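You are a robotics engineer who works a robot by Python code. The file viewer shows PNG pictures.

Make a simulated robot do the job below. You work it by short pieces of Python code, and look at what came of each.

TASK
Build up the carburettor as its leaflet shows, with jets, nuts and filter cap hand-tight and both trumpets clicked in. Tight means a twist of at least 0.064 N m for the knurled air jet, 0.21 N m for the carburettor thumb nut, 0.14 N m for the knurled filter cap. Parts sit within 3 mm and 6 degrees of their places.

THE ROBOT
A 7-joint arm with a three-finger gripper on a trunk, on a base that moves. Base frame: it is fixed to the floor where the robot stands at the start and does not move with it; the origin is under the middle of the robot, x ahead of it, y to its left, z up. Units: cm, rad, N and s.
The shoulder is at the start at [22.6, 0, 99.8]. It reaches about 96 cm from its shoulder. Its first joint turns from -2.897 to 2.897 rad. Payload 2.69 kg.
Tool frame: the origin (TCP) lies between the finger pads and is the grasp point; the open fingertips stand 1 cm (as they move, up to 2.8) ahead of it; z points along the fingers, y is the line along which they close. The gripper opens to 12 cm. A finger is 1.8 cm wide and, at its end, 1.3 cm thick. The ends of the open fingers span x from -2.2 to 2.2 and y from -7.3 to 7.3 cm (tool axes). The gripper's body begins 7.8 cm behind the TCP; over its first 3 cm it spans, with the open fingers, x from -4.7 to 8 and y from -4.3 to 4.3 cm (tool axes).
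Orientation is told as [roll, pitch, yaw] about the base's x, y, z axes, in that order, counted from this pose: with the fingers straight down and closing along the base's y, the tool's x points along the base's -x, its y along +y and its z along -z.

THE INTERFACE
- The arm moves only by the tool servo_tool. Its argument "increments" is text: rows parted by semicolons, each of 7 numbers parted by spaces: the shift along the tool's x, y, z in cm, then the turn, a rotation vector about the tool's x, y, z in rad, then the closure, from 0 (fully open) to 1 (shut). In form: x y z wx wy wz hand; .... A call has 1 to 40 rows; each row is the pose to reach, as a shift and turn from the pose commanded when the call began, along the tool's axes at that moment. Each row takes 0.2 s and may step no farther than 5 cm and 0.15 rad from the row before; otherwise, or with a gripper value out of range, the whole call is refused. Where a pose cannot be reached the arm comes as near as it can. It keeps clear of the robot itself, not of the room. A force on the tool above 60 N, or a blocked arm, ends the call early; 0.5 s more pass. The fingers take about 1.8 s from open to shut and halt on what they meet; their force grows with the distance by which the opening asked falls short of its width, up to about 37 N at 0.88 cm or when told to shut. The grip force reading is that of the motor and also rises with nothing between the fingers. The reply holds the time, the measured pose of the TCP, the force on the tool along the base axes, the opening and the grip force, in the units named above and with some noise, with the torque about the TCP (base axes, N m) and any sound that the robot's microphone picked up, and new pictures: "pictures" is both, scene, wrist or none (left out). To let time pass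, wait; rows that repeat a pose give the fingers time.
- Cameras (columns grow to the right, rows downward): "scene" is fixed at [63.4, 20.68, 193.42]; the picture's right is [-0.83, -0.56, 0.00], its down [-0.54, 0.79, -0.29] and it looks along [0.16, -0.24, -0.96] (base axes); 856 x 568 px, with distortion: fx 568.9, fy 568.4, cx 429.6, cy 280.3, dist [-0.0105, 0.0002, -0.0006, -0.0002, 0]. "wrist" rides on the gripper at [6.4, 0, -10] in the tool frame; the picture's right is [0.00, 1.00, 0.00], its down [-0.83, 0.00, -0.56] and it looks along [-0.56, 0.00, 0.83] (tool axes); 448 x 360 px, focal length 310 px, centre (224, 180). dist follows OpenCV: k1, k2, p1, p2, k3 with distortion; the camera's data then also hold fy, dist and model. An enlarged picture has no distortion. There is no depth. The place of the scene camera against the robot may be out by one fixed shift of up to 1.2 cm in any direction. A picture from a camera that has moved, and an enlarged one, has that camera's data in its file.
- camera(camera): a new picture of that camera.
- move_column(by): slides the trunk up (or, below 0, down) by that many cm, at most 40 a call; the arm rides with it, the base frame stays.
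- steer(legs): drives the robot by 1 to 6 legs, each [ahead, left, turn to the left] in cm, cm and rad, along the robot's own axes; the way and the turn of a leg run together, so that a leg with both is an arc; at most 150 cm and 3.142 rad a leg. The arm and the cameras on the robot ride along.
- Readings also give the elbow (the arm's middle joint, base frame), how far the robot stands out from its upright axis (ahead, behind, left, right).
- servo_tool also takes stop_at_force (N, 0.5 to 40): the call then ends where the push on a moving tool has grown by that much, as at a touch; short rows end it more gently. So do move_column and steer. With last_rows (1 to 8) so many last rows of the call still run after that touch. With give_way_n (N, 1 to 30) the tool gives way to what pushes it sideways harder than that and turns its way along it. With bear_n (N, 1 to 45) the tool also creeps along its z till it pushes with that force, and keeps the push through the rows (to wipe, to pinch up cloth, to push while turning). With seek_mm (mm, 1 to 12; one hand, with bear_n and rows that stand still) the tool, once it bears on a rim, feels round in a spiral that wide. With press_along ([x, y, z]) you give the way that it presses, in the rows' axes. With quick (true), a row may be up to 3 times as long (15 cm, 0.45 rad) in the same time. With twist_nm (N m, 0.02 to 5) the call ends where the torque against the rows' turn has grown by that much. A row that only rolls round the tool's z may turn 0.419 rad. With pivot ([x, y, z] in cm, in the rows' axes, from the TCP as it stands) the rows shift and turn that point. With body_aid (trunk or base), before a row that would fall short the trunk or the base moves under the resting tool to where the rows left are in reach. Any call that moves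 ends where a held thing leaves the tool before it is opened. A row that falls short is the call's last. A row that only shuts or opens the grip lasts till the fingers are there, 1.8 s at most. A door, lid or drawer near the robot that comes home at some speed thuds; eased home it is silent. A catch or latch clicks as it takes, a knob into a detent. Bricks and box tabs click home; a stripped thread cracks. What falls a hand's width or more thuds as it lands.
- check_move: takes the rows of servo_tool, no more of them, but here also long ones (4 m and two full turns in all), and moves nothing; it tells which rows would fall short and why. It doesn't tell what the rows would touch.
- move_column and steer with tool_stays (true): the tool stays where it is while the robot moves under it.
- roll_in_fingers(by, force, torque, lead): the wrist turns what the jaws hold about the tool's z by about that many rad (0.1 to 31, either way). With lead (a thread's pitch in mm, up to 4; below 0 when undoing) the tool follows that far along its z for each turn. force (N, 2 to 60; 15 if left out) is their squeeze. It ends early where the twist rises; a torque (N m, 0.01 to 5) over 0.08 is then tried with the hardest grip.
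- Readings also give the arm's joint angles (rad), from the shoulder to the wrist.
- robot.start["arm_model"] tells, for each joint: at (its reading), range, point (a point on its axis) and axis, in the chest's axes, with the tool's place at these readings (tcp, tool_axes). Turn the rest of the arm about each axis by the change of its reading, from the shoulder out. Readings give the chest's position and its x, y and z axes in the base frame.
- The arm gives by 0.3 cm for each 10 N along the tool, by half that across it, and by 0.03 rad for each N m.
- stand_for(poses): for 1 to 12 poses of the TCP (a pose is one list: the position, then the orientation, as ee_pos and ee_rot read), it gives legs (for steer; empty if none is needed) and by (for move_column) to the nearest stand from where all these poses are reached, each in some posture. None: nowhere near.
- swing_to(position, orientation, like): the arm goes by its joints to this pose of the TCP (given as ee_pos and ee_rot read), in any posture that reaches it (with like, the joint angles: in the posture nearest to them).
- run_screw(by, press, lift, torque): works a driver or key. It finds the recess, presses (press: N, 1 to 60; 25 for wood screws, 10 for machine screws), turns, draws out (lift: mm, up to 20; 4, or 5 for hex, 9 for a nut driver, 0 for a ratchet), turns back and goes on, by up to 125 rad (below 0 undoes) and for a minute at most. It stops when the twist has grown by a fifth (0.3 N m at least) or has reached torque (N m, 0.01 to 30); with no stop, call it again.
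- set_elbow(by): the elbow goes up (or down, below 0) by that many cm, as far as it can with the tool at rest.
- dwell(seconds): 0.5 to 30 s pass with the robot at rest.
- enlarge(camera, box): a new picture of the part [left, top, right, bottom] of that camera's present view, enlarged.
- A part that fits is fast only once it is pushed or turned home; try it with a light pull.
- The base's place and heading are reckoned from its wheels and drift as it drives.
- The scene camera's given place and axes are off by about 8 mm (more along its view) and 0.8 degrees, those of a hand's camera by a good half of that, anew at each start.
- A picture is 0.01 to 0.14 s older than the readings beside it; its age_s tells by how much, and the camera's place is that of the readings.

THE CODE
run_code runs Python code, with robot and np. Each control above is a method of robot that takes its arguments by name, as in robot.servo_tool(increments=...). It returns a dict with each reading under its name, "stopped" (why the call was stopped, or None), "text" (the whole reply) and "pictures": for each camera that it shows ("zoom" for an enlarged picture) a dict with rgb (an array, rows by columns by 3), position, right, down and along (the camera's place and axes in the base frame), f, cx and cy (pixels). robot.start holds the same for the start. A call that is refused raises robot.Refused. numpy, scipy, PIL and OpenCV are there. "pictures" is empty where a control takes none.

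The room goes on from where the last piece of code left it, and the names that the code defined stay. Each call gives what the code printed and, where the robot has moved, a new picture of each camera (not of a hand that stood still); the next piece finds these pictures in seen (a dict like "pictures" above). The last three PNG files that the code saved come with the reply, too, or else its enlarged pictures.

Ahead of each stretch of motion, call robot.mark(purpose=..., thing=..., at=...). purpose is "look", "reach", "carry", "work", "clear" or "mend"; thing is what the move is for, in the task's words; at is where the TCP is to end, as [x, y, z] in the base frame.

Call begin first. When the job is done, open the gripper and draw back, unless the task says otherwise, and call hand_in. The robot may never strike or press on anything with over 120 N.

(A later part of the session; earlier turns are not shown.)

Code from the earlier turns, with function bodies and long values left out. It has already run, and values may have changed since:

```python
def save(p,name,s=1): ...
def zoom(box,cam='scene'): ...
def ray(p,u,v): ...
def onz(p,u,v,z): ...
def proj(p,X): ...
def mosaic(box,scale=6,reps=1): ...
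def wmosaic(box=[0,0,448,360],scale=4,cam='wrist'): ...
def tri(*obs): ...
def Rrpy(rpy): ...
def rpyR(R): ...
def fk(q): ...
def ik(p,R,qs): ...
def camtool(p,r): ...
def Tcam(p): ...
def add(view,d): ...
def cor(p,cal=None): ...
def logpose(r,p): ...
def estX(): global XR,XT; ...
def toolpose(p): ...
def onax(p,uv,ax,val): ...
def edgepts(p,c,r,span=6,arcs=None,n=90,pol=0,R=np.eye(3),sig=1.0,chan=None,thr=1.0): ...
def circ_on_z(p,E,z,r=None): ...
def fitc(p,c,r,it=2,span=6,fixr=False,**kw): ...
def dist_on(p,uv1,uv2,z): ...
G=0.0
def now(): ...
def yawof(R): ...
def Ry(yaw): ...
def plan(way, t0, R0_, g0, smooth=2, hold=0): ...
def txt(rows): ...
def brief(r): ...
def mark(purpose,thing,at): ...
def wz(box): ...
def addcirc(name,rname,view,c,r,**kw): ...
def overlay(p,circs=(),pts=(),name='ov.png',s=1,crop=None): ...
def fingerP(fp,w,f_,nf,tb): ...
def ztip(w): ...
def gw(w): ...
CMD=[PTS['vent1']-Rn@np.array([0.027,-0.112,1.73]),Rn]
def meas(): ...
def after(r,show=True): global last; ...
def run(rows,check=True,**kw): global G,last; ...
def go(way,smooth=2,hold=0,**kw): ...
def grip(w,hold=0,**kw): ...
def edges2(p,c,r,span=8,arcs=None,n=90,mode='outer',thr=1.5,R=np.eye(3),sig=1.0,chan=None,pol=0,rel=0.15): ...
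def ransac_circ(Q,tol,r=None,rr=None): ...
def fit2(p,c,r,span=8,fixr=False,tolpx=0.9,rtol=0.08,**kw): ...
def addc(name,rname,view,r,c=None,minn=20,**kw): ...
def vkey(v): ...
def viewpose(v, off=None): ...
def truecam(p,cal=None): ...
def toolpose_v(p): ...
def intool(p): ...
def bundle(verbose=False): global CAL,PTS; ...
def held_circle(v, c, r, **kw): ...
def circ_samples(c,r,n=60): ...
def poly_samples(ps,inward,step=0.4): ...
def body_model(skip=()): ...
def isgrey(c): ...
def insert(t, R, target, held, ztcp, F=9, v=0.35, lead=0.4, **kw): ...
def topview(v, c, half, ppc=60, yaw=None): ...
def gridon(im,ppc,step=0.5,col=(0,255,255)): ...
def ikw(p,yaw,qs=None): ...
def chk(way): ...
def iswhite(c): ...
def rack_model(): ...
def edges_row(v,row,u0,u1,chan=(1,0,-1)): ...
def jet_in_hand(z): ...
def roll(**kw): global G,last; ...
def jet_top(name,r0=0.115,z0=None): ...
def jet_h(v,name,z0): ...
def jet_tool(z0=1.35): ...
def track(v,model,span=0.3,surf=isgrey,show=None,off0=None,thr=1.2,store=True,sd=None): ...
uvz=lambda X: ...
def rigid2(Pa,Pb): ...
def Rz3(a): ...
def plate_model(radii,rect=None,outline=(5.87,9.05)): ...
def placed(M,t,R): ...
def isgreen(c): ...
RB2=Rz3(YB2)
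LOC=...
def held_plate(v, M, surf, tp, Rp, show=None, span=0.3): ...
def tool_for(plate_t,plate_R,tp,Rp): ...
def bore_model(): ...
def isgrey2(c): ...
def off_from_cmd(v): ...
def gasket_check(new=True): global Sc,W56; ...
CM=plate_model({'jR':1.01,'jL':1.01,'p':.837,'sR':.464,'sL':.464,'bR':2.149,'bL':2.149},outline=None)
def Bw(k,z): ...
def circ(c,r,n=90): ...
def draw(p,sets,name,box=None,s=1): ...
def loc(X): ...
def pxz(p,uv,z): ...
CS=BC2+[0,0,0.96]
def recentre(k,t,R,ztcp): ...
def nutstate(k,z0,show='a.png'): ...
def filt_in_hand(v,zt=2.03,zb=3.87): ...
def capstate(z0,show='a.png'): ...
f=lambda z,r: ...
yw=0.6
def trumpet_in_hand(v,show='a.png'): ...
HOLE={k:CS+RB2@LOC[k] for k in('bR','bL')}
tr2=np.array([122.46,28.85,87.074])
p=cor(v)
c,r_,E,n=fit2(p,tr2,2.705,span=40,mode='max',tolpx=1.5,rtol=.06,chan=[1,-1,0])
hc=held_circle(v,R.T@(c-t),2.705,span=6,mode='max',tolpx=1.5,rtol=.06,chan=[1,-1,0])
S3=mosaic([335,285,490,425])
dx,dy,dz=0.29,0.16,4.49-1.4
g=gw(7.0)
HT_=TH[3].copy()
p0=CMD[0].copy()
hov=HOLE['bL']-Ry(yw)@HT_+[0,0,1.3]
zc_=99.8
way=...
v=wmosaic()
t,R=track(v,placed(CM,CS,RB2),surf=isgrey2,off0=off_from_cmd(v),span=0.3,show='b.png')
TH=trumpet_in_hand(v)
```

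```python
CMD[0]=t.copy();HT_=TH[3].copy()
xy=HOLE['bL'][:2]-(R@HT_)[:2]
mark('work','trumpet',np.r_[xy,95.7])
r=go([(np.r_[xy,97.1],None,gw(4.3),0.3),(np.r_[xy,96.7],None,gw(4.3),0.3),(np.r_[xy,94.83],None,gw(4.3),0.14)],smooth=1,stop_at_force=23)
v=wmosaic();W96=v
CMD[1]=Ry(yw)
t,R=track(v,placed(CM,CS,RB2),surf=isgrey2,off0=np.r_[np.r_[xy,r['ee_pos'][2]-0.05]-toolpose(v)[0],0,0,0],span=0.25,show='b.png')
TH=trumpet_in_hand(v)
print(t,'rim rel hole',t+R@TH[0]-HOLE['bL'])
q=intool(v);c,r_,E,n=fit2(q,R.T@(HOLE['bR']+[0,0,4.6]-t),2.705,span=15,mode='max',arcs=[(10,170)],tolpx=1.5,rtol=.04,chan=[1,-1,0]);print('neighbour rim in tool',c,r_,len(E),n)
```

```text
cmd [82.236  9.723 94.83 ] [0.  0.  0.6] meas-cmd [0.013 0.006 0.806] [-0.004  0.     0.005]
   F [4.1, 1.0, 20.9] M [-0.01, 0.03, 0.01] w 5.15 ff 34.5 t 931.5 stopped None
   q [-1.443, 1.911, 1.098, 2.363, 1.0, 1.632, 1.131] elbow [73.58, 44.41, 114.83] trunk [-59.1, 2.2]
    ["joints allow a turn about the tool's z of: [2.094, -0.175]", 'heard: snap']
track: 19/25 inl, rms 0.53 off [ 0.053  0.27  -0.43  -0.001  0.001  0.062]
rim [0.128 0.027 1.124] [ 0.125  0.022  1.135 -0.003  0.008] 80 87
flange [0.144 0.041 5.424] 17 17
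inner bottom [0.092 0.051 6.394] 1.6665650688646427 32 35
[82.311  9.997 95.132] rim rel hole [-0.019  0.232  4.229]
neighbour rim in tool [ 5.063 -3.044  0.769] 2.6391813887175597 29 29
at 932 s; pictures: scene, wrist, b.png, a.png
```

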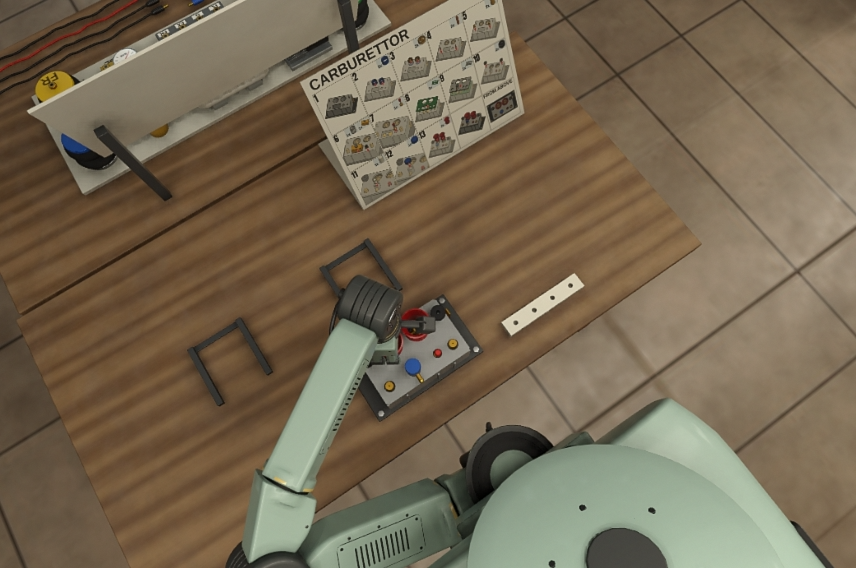

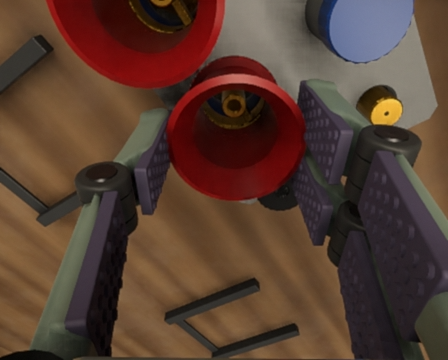

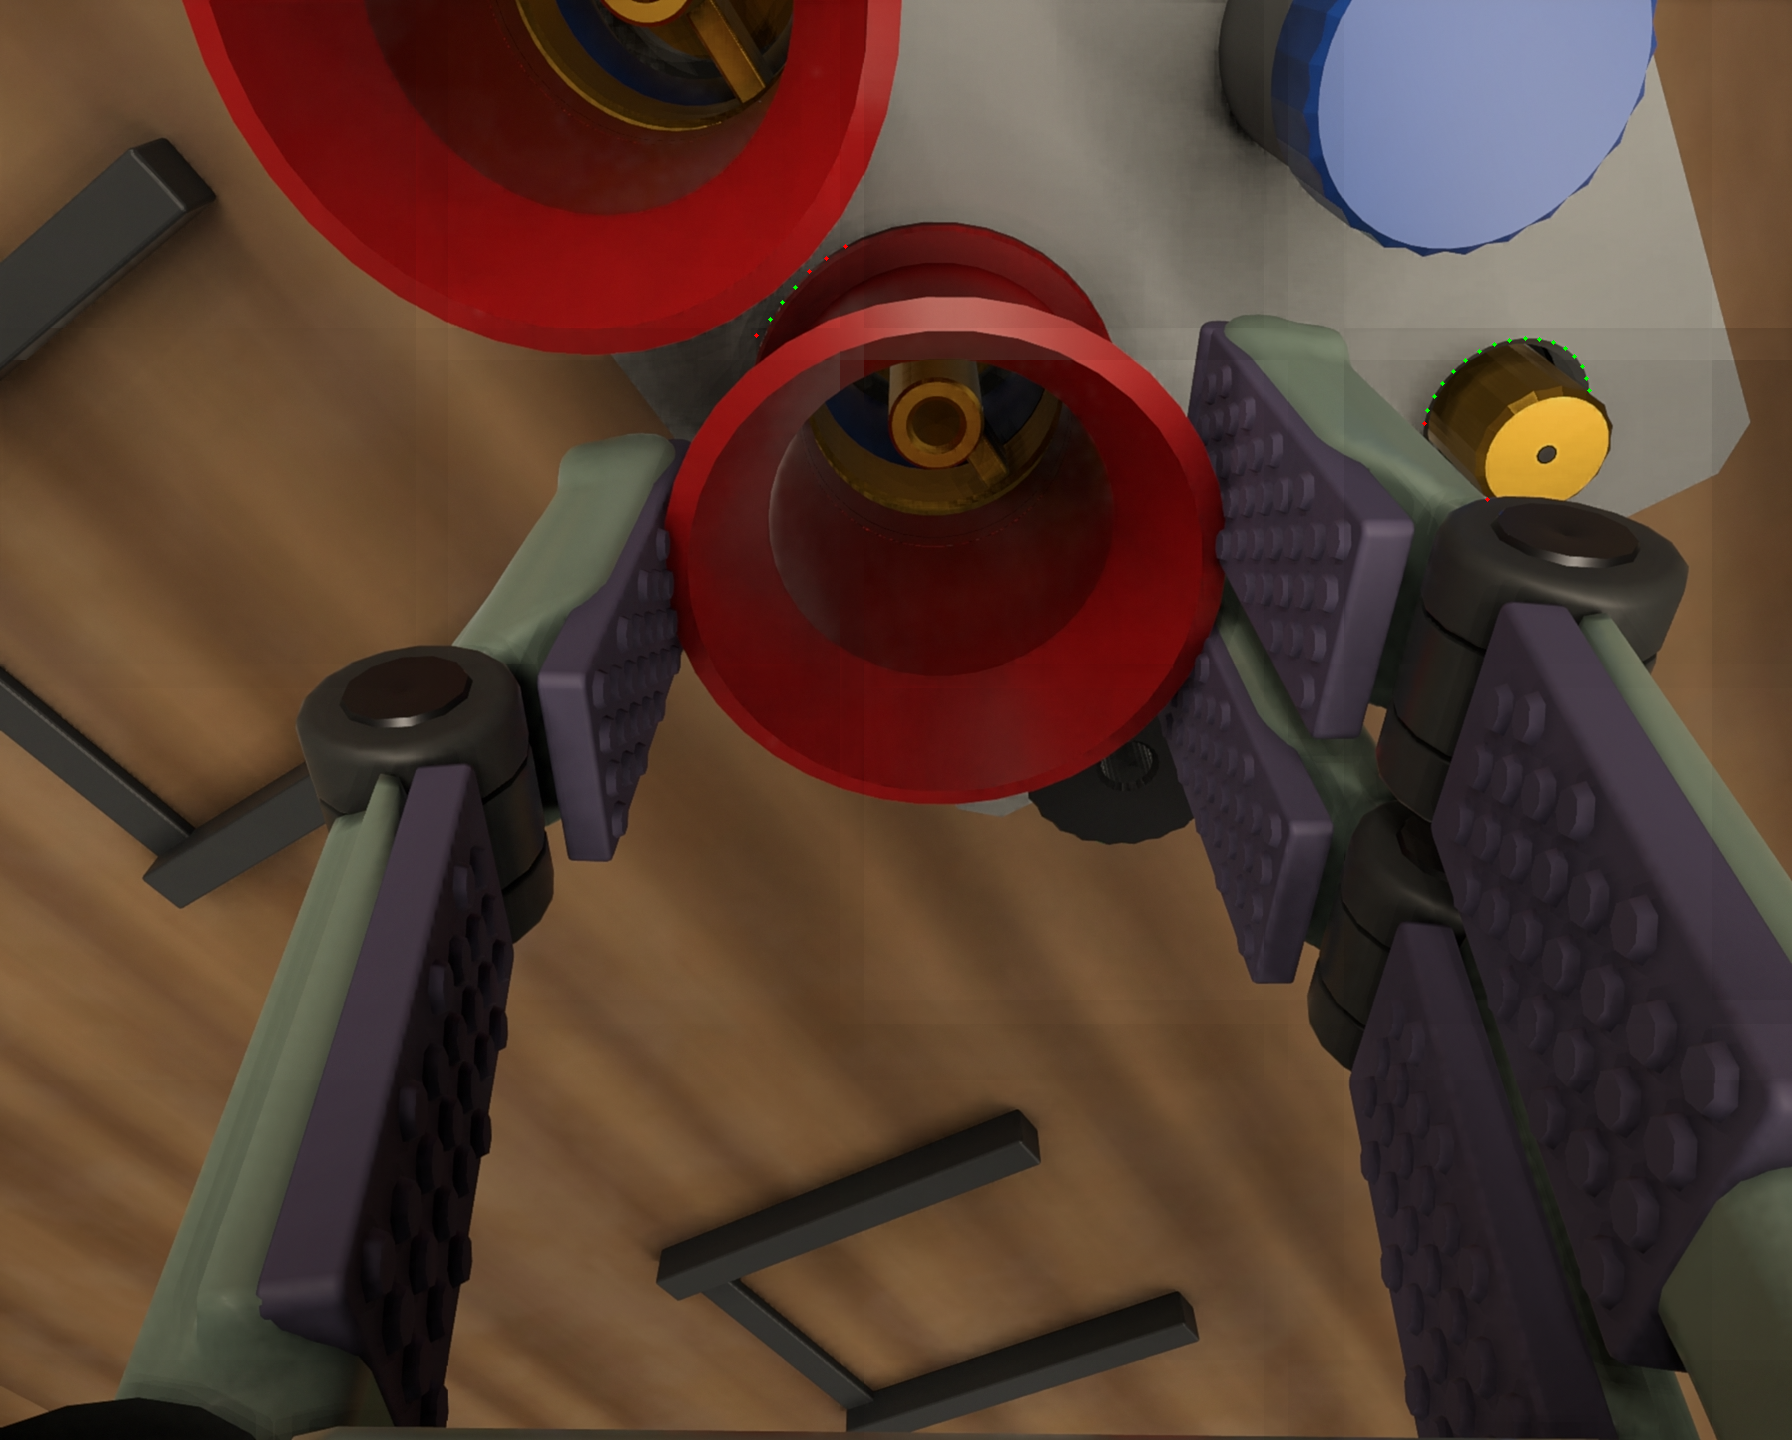

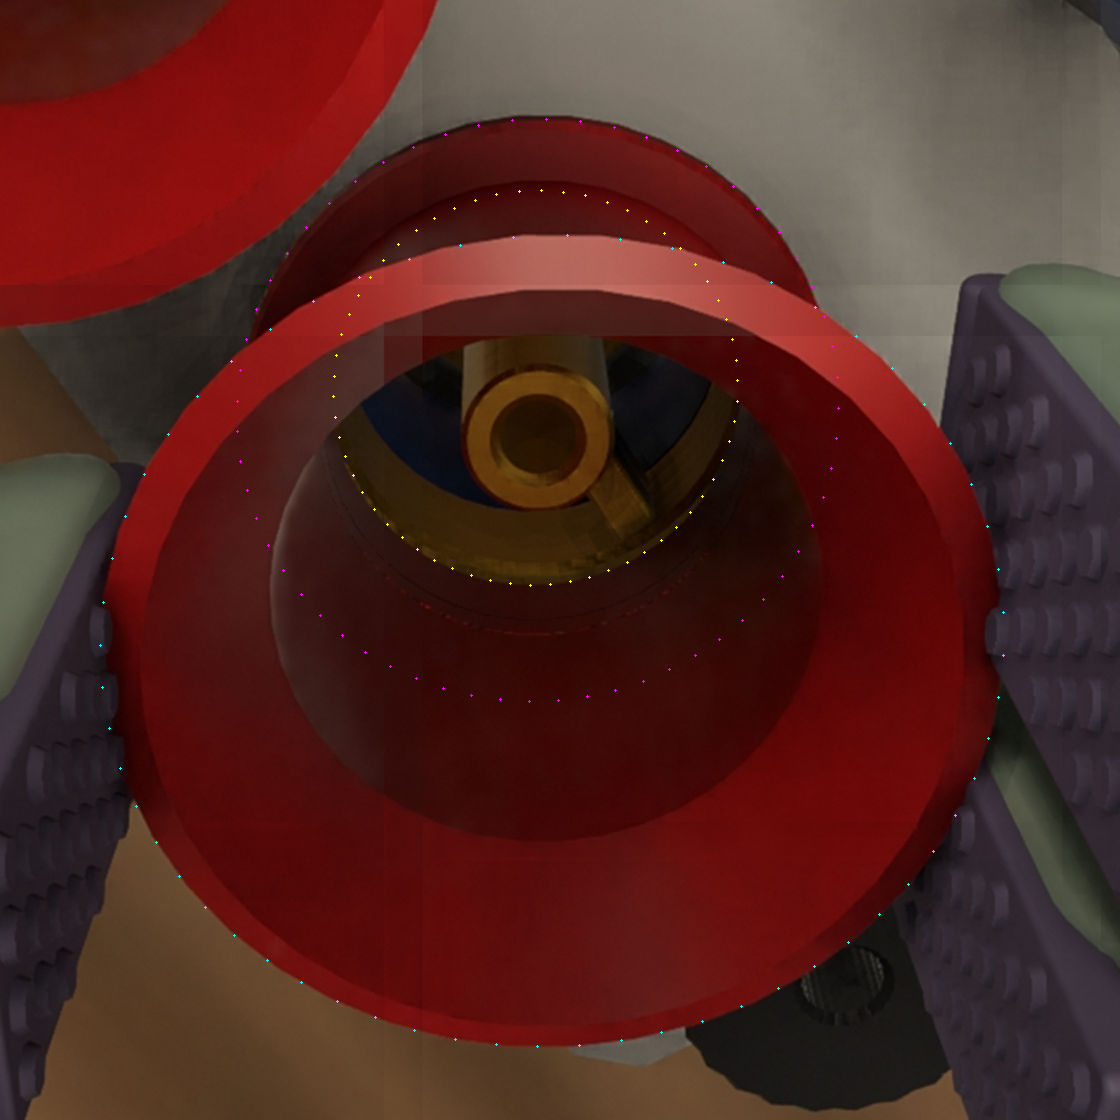

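```python
mark('work','trumpet',np.r_[xy,95.7])
g=G
r=run([[0,0,-z,0,0,0,g] for z in(0.3,0.55,0.75,0.87,0.92,0.92,0.92,0.92)],check=False)
v=wmosaic();W97=v
TH=trumpet_in_hand(v)
for W in (W96,W97):
    q=intool(W);print(held_circle(W,np.array([5.05,-3.1,1.1]),2.705,span=25,mode='max',arcs=[(10,170)],tolpx=1.5,rtol=.05,chan=[1,-1,0]))
```

```text
cmd [82.236  9.723 95.75 ] [0.  0.  0.6] meas-cmd [ 0.014  0.005 -0.154] [-0.003  0.001  0.005]
   F [3.9, -0.4, -5.0] M [-0.14, -0.17, 0.07] w 5.15 ff 34.3 t 933.2 stopped None
   q [-1.445, 1.909, 1.094, 2.365, 0.998, 1.634, 1.129] elbow [73.58, 44.41, 114.83] trunk [-59.1, 2.2]
    ['mean force: [3.88, -0.73, -5.63]', "joints allow a turn about the tool's z of: [2.094, -0.175]"]
rim [0.136 0.027 1.074] [ 0.132  0.022  1.085 -0.003  0.008] 79 83
flange [0.153 0.041 5.374] 17 17
inner bottom [0.097 0.045 6.344] 1.6624564739176448 30 35
(array([ 4.993, -3.154,  1.187]), array([ 5.005, -3.154,  1.129,  0.007,  0.016]), 41, 41)
(array([ 5.004, -3.148,  1.132]), array([ 5.011, -3.149,  1.094,  0.005,  0.011]), 41, 41)
at 933 s; pictures: scene, wrist, a.png
```

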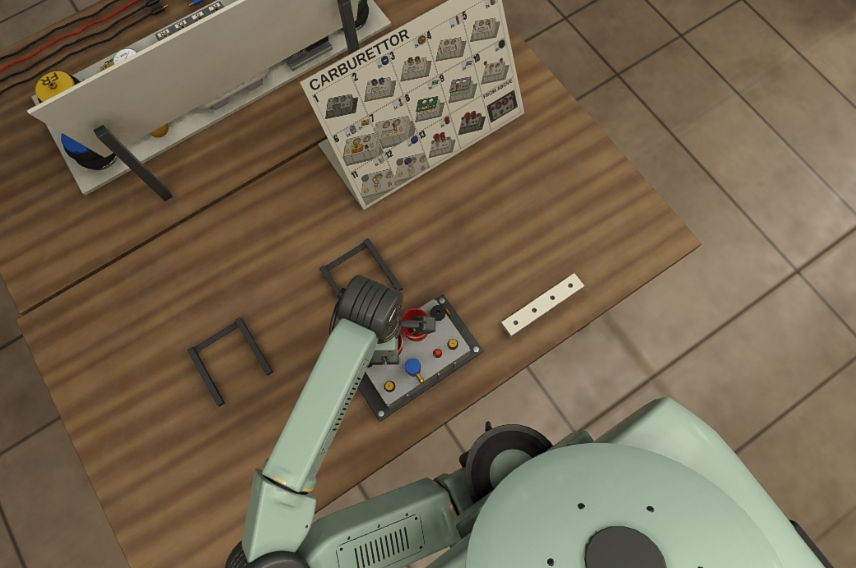

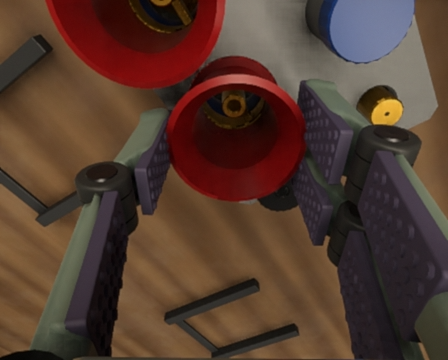

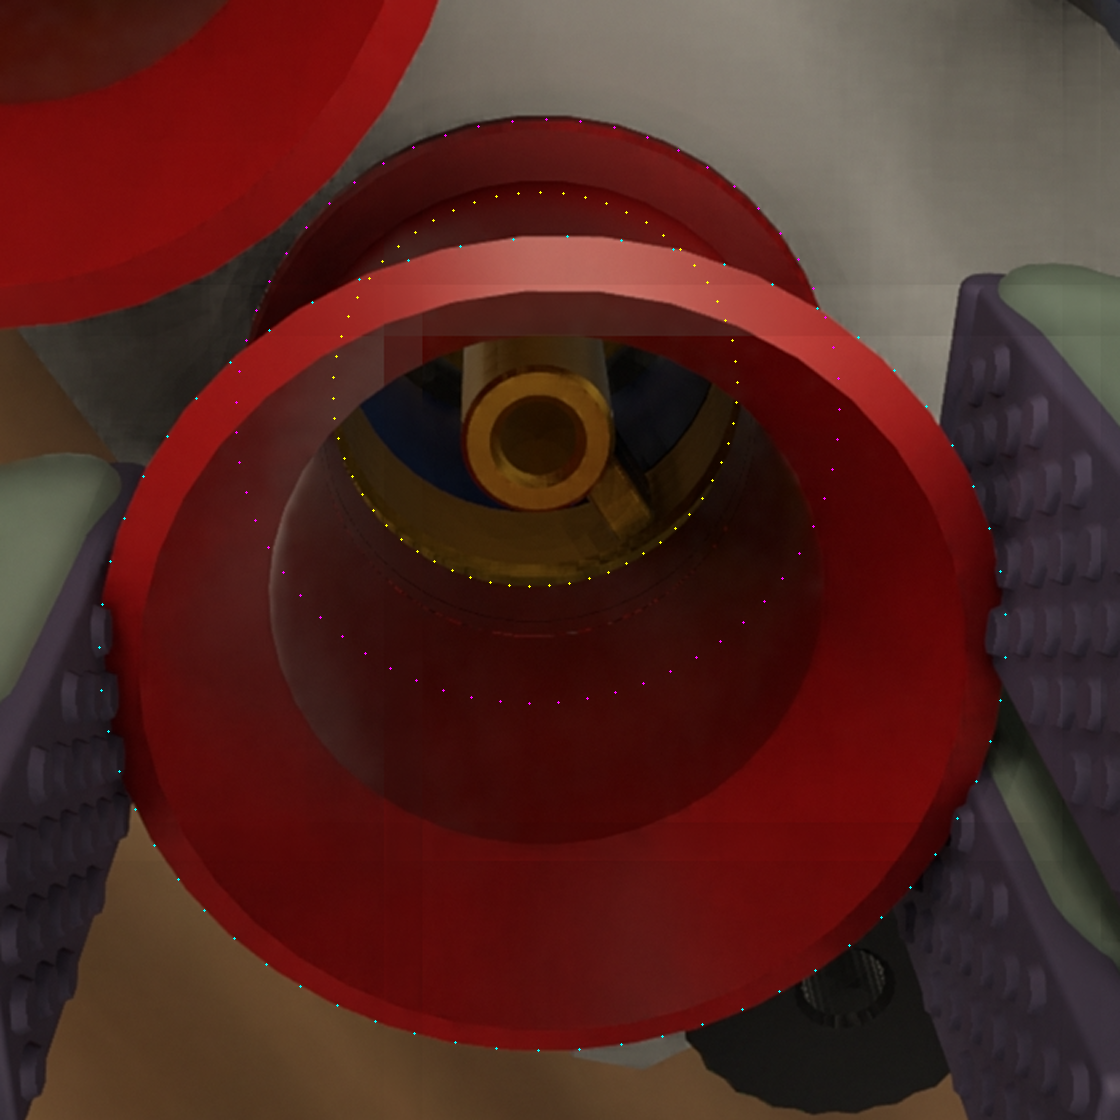

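```python
end=np.array([86.0,33.0,107.0])
mark('clear','trumpet',end)
r=run([[0,0,0.2,0,0,0,gw(5.0)],[0,0,0.2,0,0,0,gw(6.2)],[0,0,0.2,0,0,0,gw(6.3)]],check=False)
p0=CMD[0].copy()
r=go([(p0+[0,0,3.5],yw,gw(6.4),1.3),(p0+[0.5,4,7.5],yw,gw(8.5),3),(end,yw,0.0,3.5)],smooth=2,hold=1)
S4=mosaic([335,285,490,425]);S4['id']='scene';save(S4['rgb'],'a.png',1.6)
q=cor(S4)
for k in('bR','bL'):
    c,r_,E,n=fit2(q,HOLE[k]+[0,0,4.6],2.71,span=5,mode='max',arcs=[(170,370)],tolpx=1.2,chan=[1,-1,0]);print(k,c-HOLE[k],r_,len(E),n)
for k,z,rr in(('sR',2.9,1.39),('sL',2.9,1.39),('boss',4.93,1.36)):
    c,r_,E,n=fit2(q,Bw(k,z),rr,span=4,mode='max',arcs=[(170,370)],tolpx=1.5);print(k,loc(c)-LOC[k],r_,len(E),n)
s0=robot.start['pictures']['scene']['rgb'];s1=robot.camera(camera='scene')['pictures']['scene']['rgb']
save(np.vstack([s0,s1]),'b.png',1.3)
```

```text
cmd [82.236  9.723 95.55 ] [0.  0.  0.6] meas-cmd [-0.086  0.107 -0.008] [-0.002  0.    -0.003]
   F [-0.5, 1.0, 0.2] M [-0.01, 0.0, -0.02] w 6.16 ff 0.1 t 934.1 stopped None
   q [-1.443, 1.908, 1.093, 2.368, 0.997, 1.635, 1.134] elbow [73.25, 44.76, 114.75] trunk [-59.1, 2.2]
    ['mean force: [-0.02, -0.16, -0.26]', "joints allow a turn about the tool's z of: [2.094, -0.175]"]
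cmd [ 86.  33. 107.] [0.  0.  0.6] meas-cmd [-0.099 -0.047  0.033] [ 0.001  0.001 -0.001]
   F [-0.5, 0.4, 0.5] M [0.03, 0.03, 0.0] w 11.98 ff 0.1 t 937.2 stopped None
   q [-1.936, 1.916, 0.96, 1.963, 0.976, 1.948, 1.904] elbow [57.92, 49.99, 115.32] trunk [-59.1, 2.2]
    ["joints allow a turn about the tool's z of: [1.047, 0.0]"]
bR [-0.001 -0.034  4.6  ] 2.7135661394393873 50 50
bL [ 0.005 -0.024  4.6  ] 2.714571927341868 50 50
sR [ 0.003 -0.012  2.9  ] 1.3945825574938608 48 50
sL [-0.045  0.011  2.9  ] 1.4404513005747517 46 50
boss [-0.047 -0.029  4.93 ] 1.4015532073324821 48 50
at 937 s; pictures: scene, wrist, a.png, b.png
```

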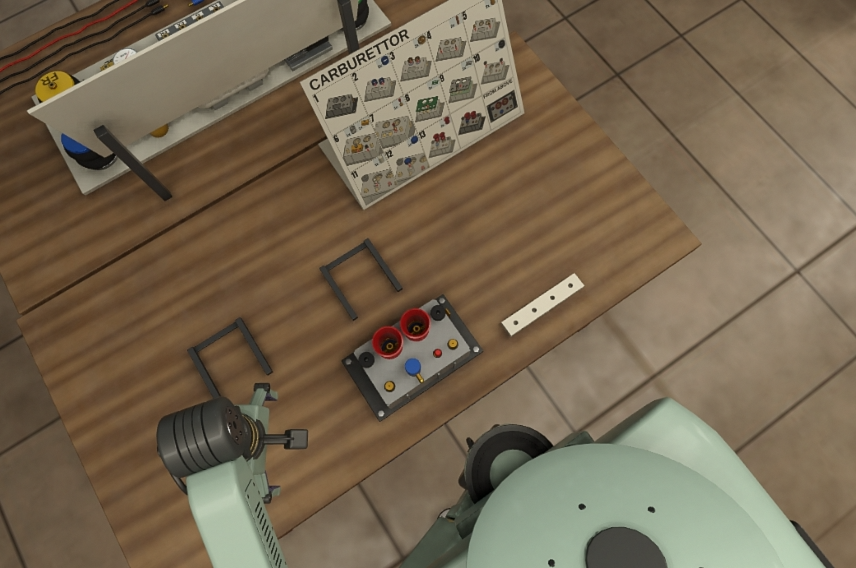

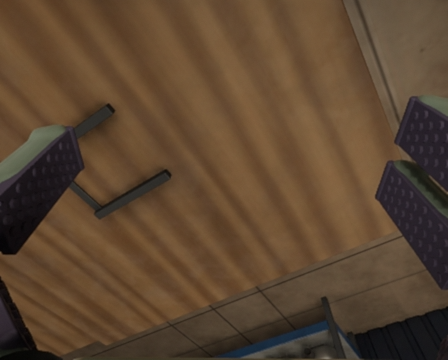

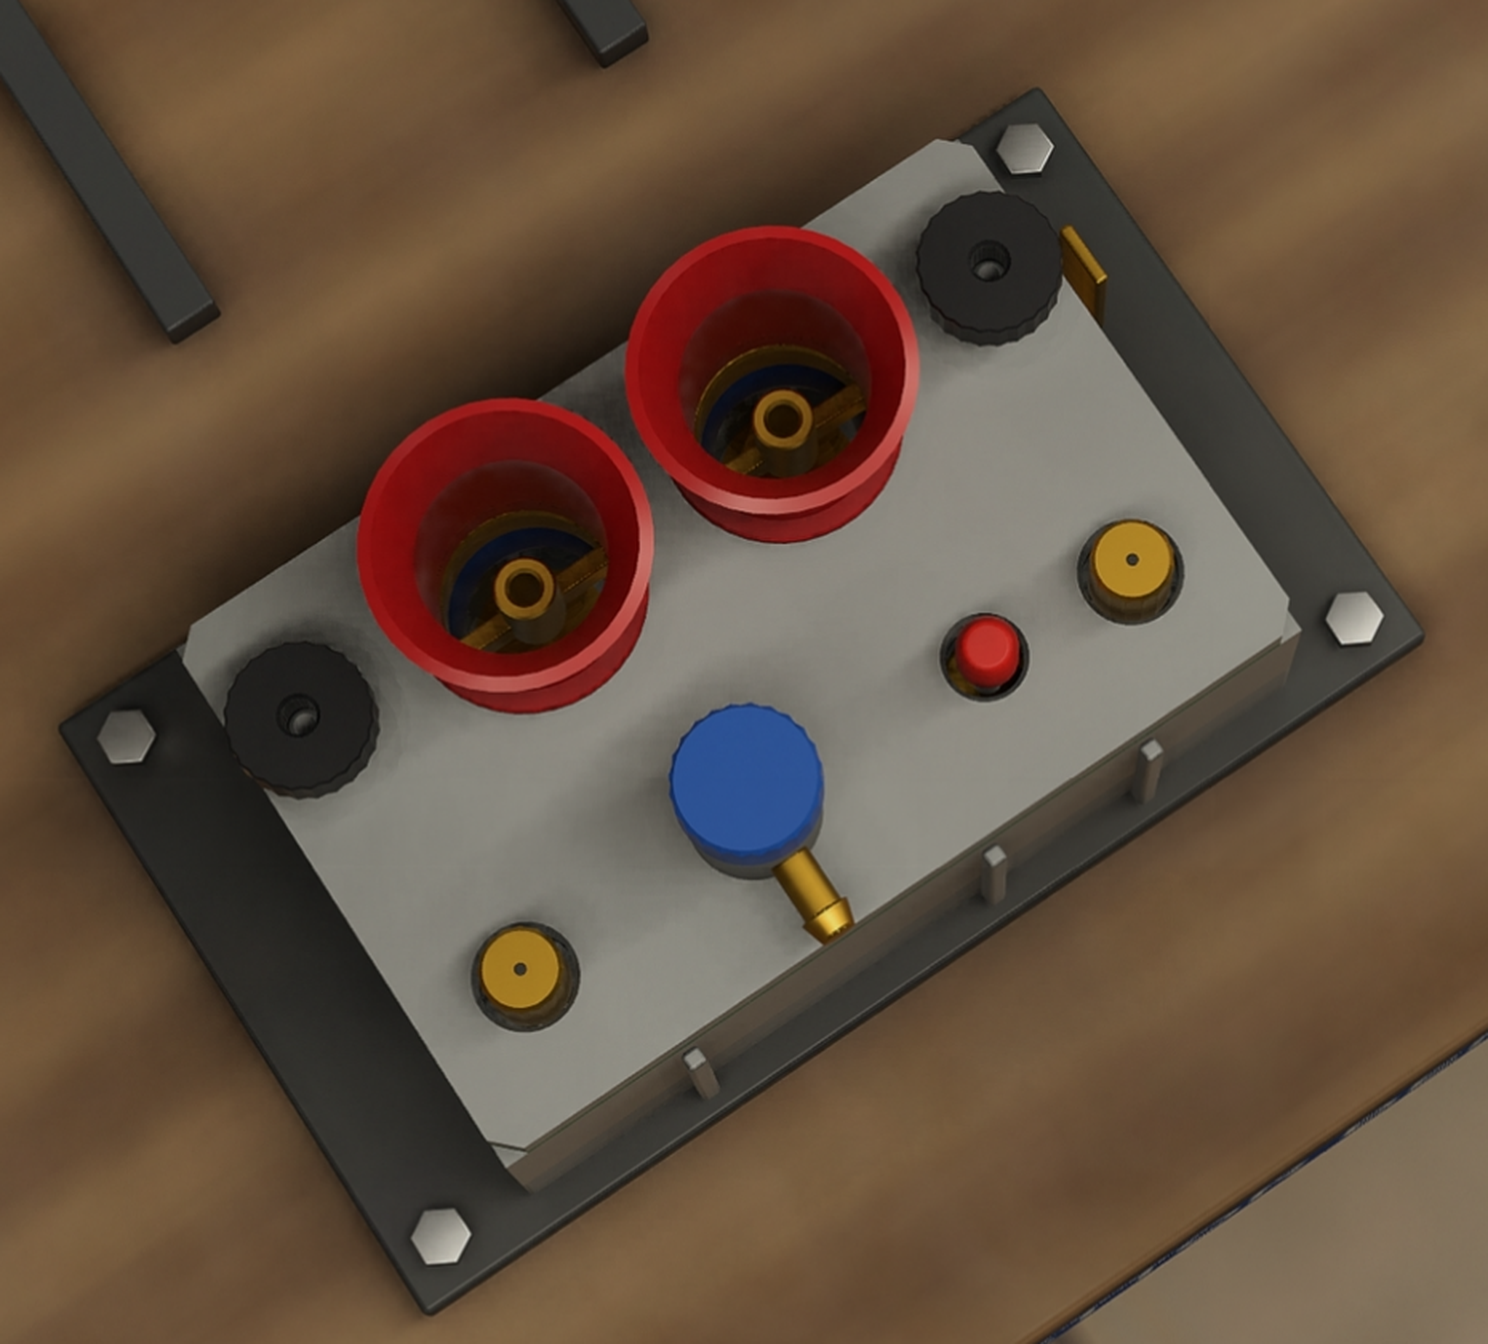

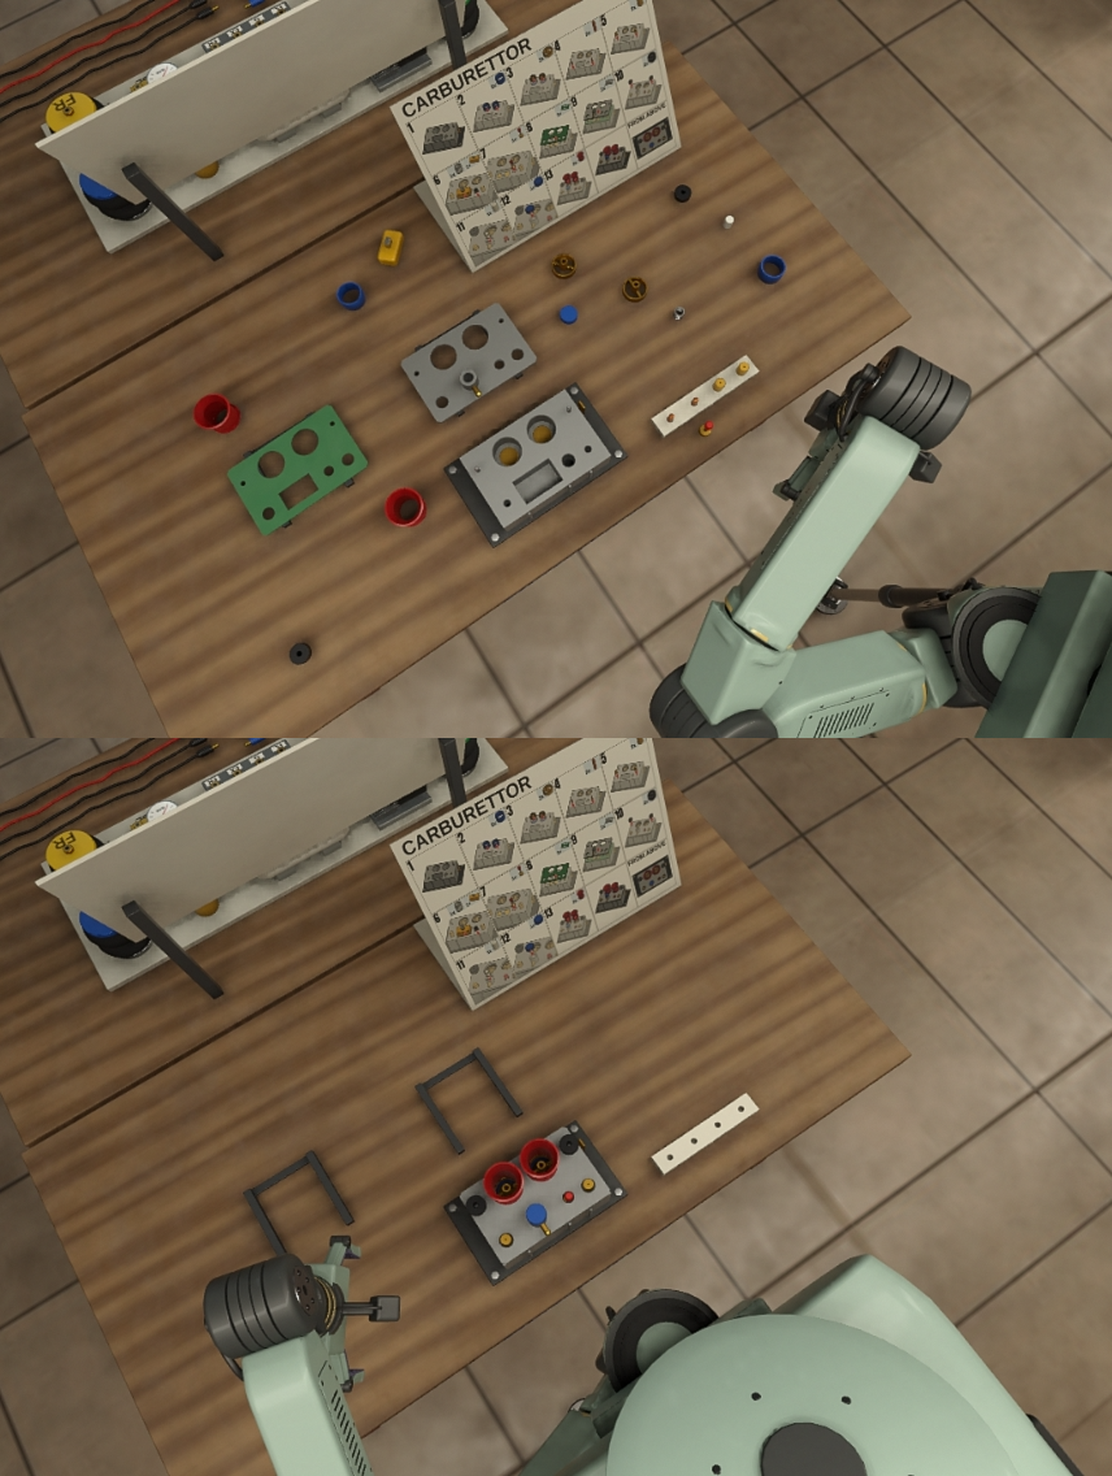

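Request:
hand_in()

```text
Handed in.
```

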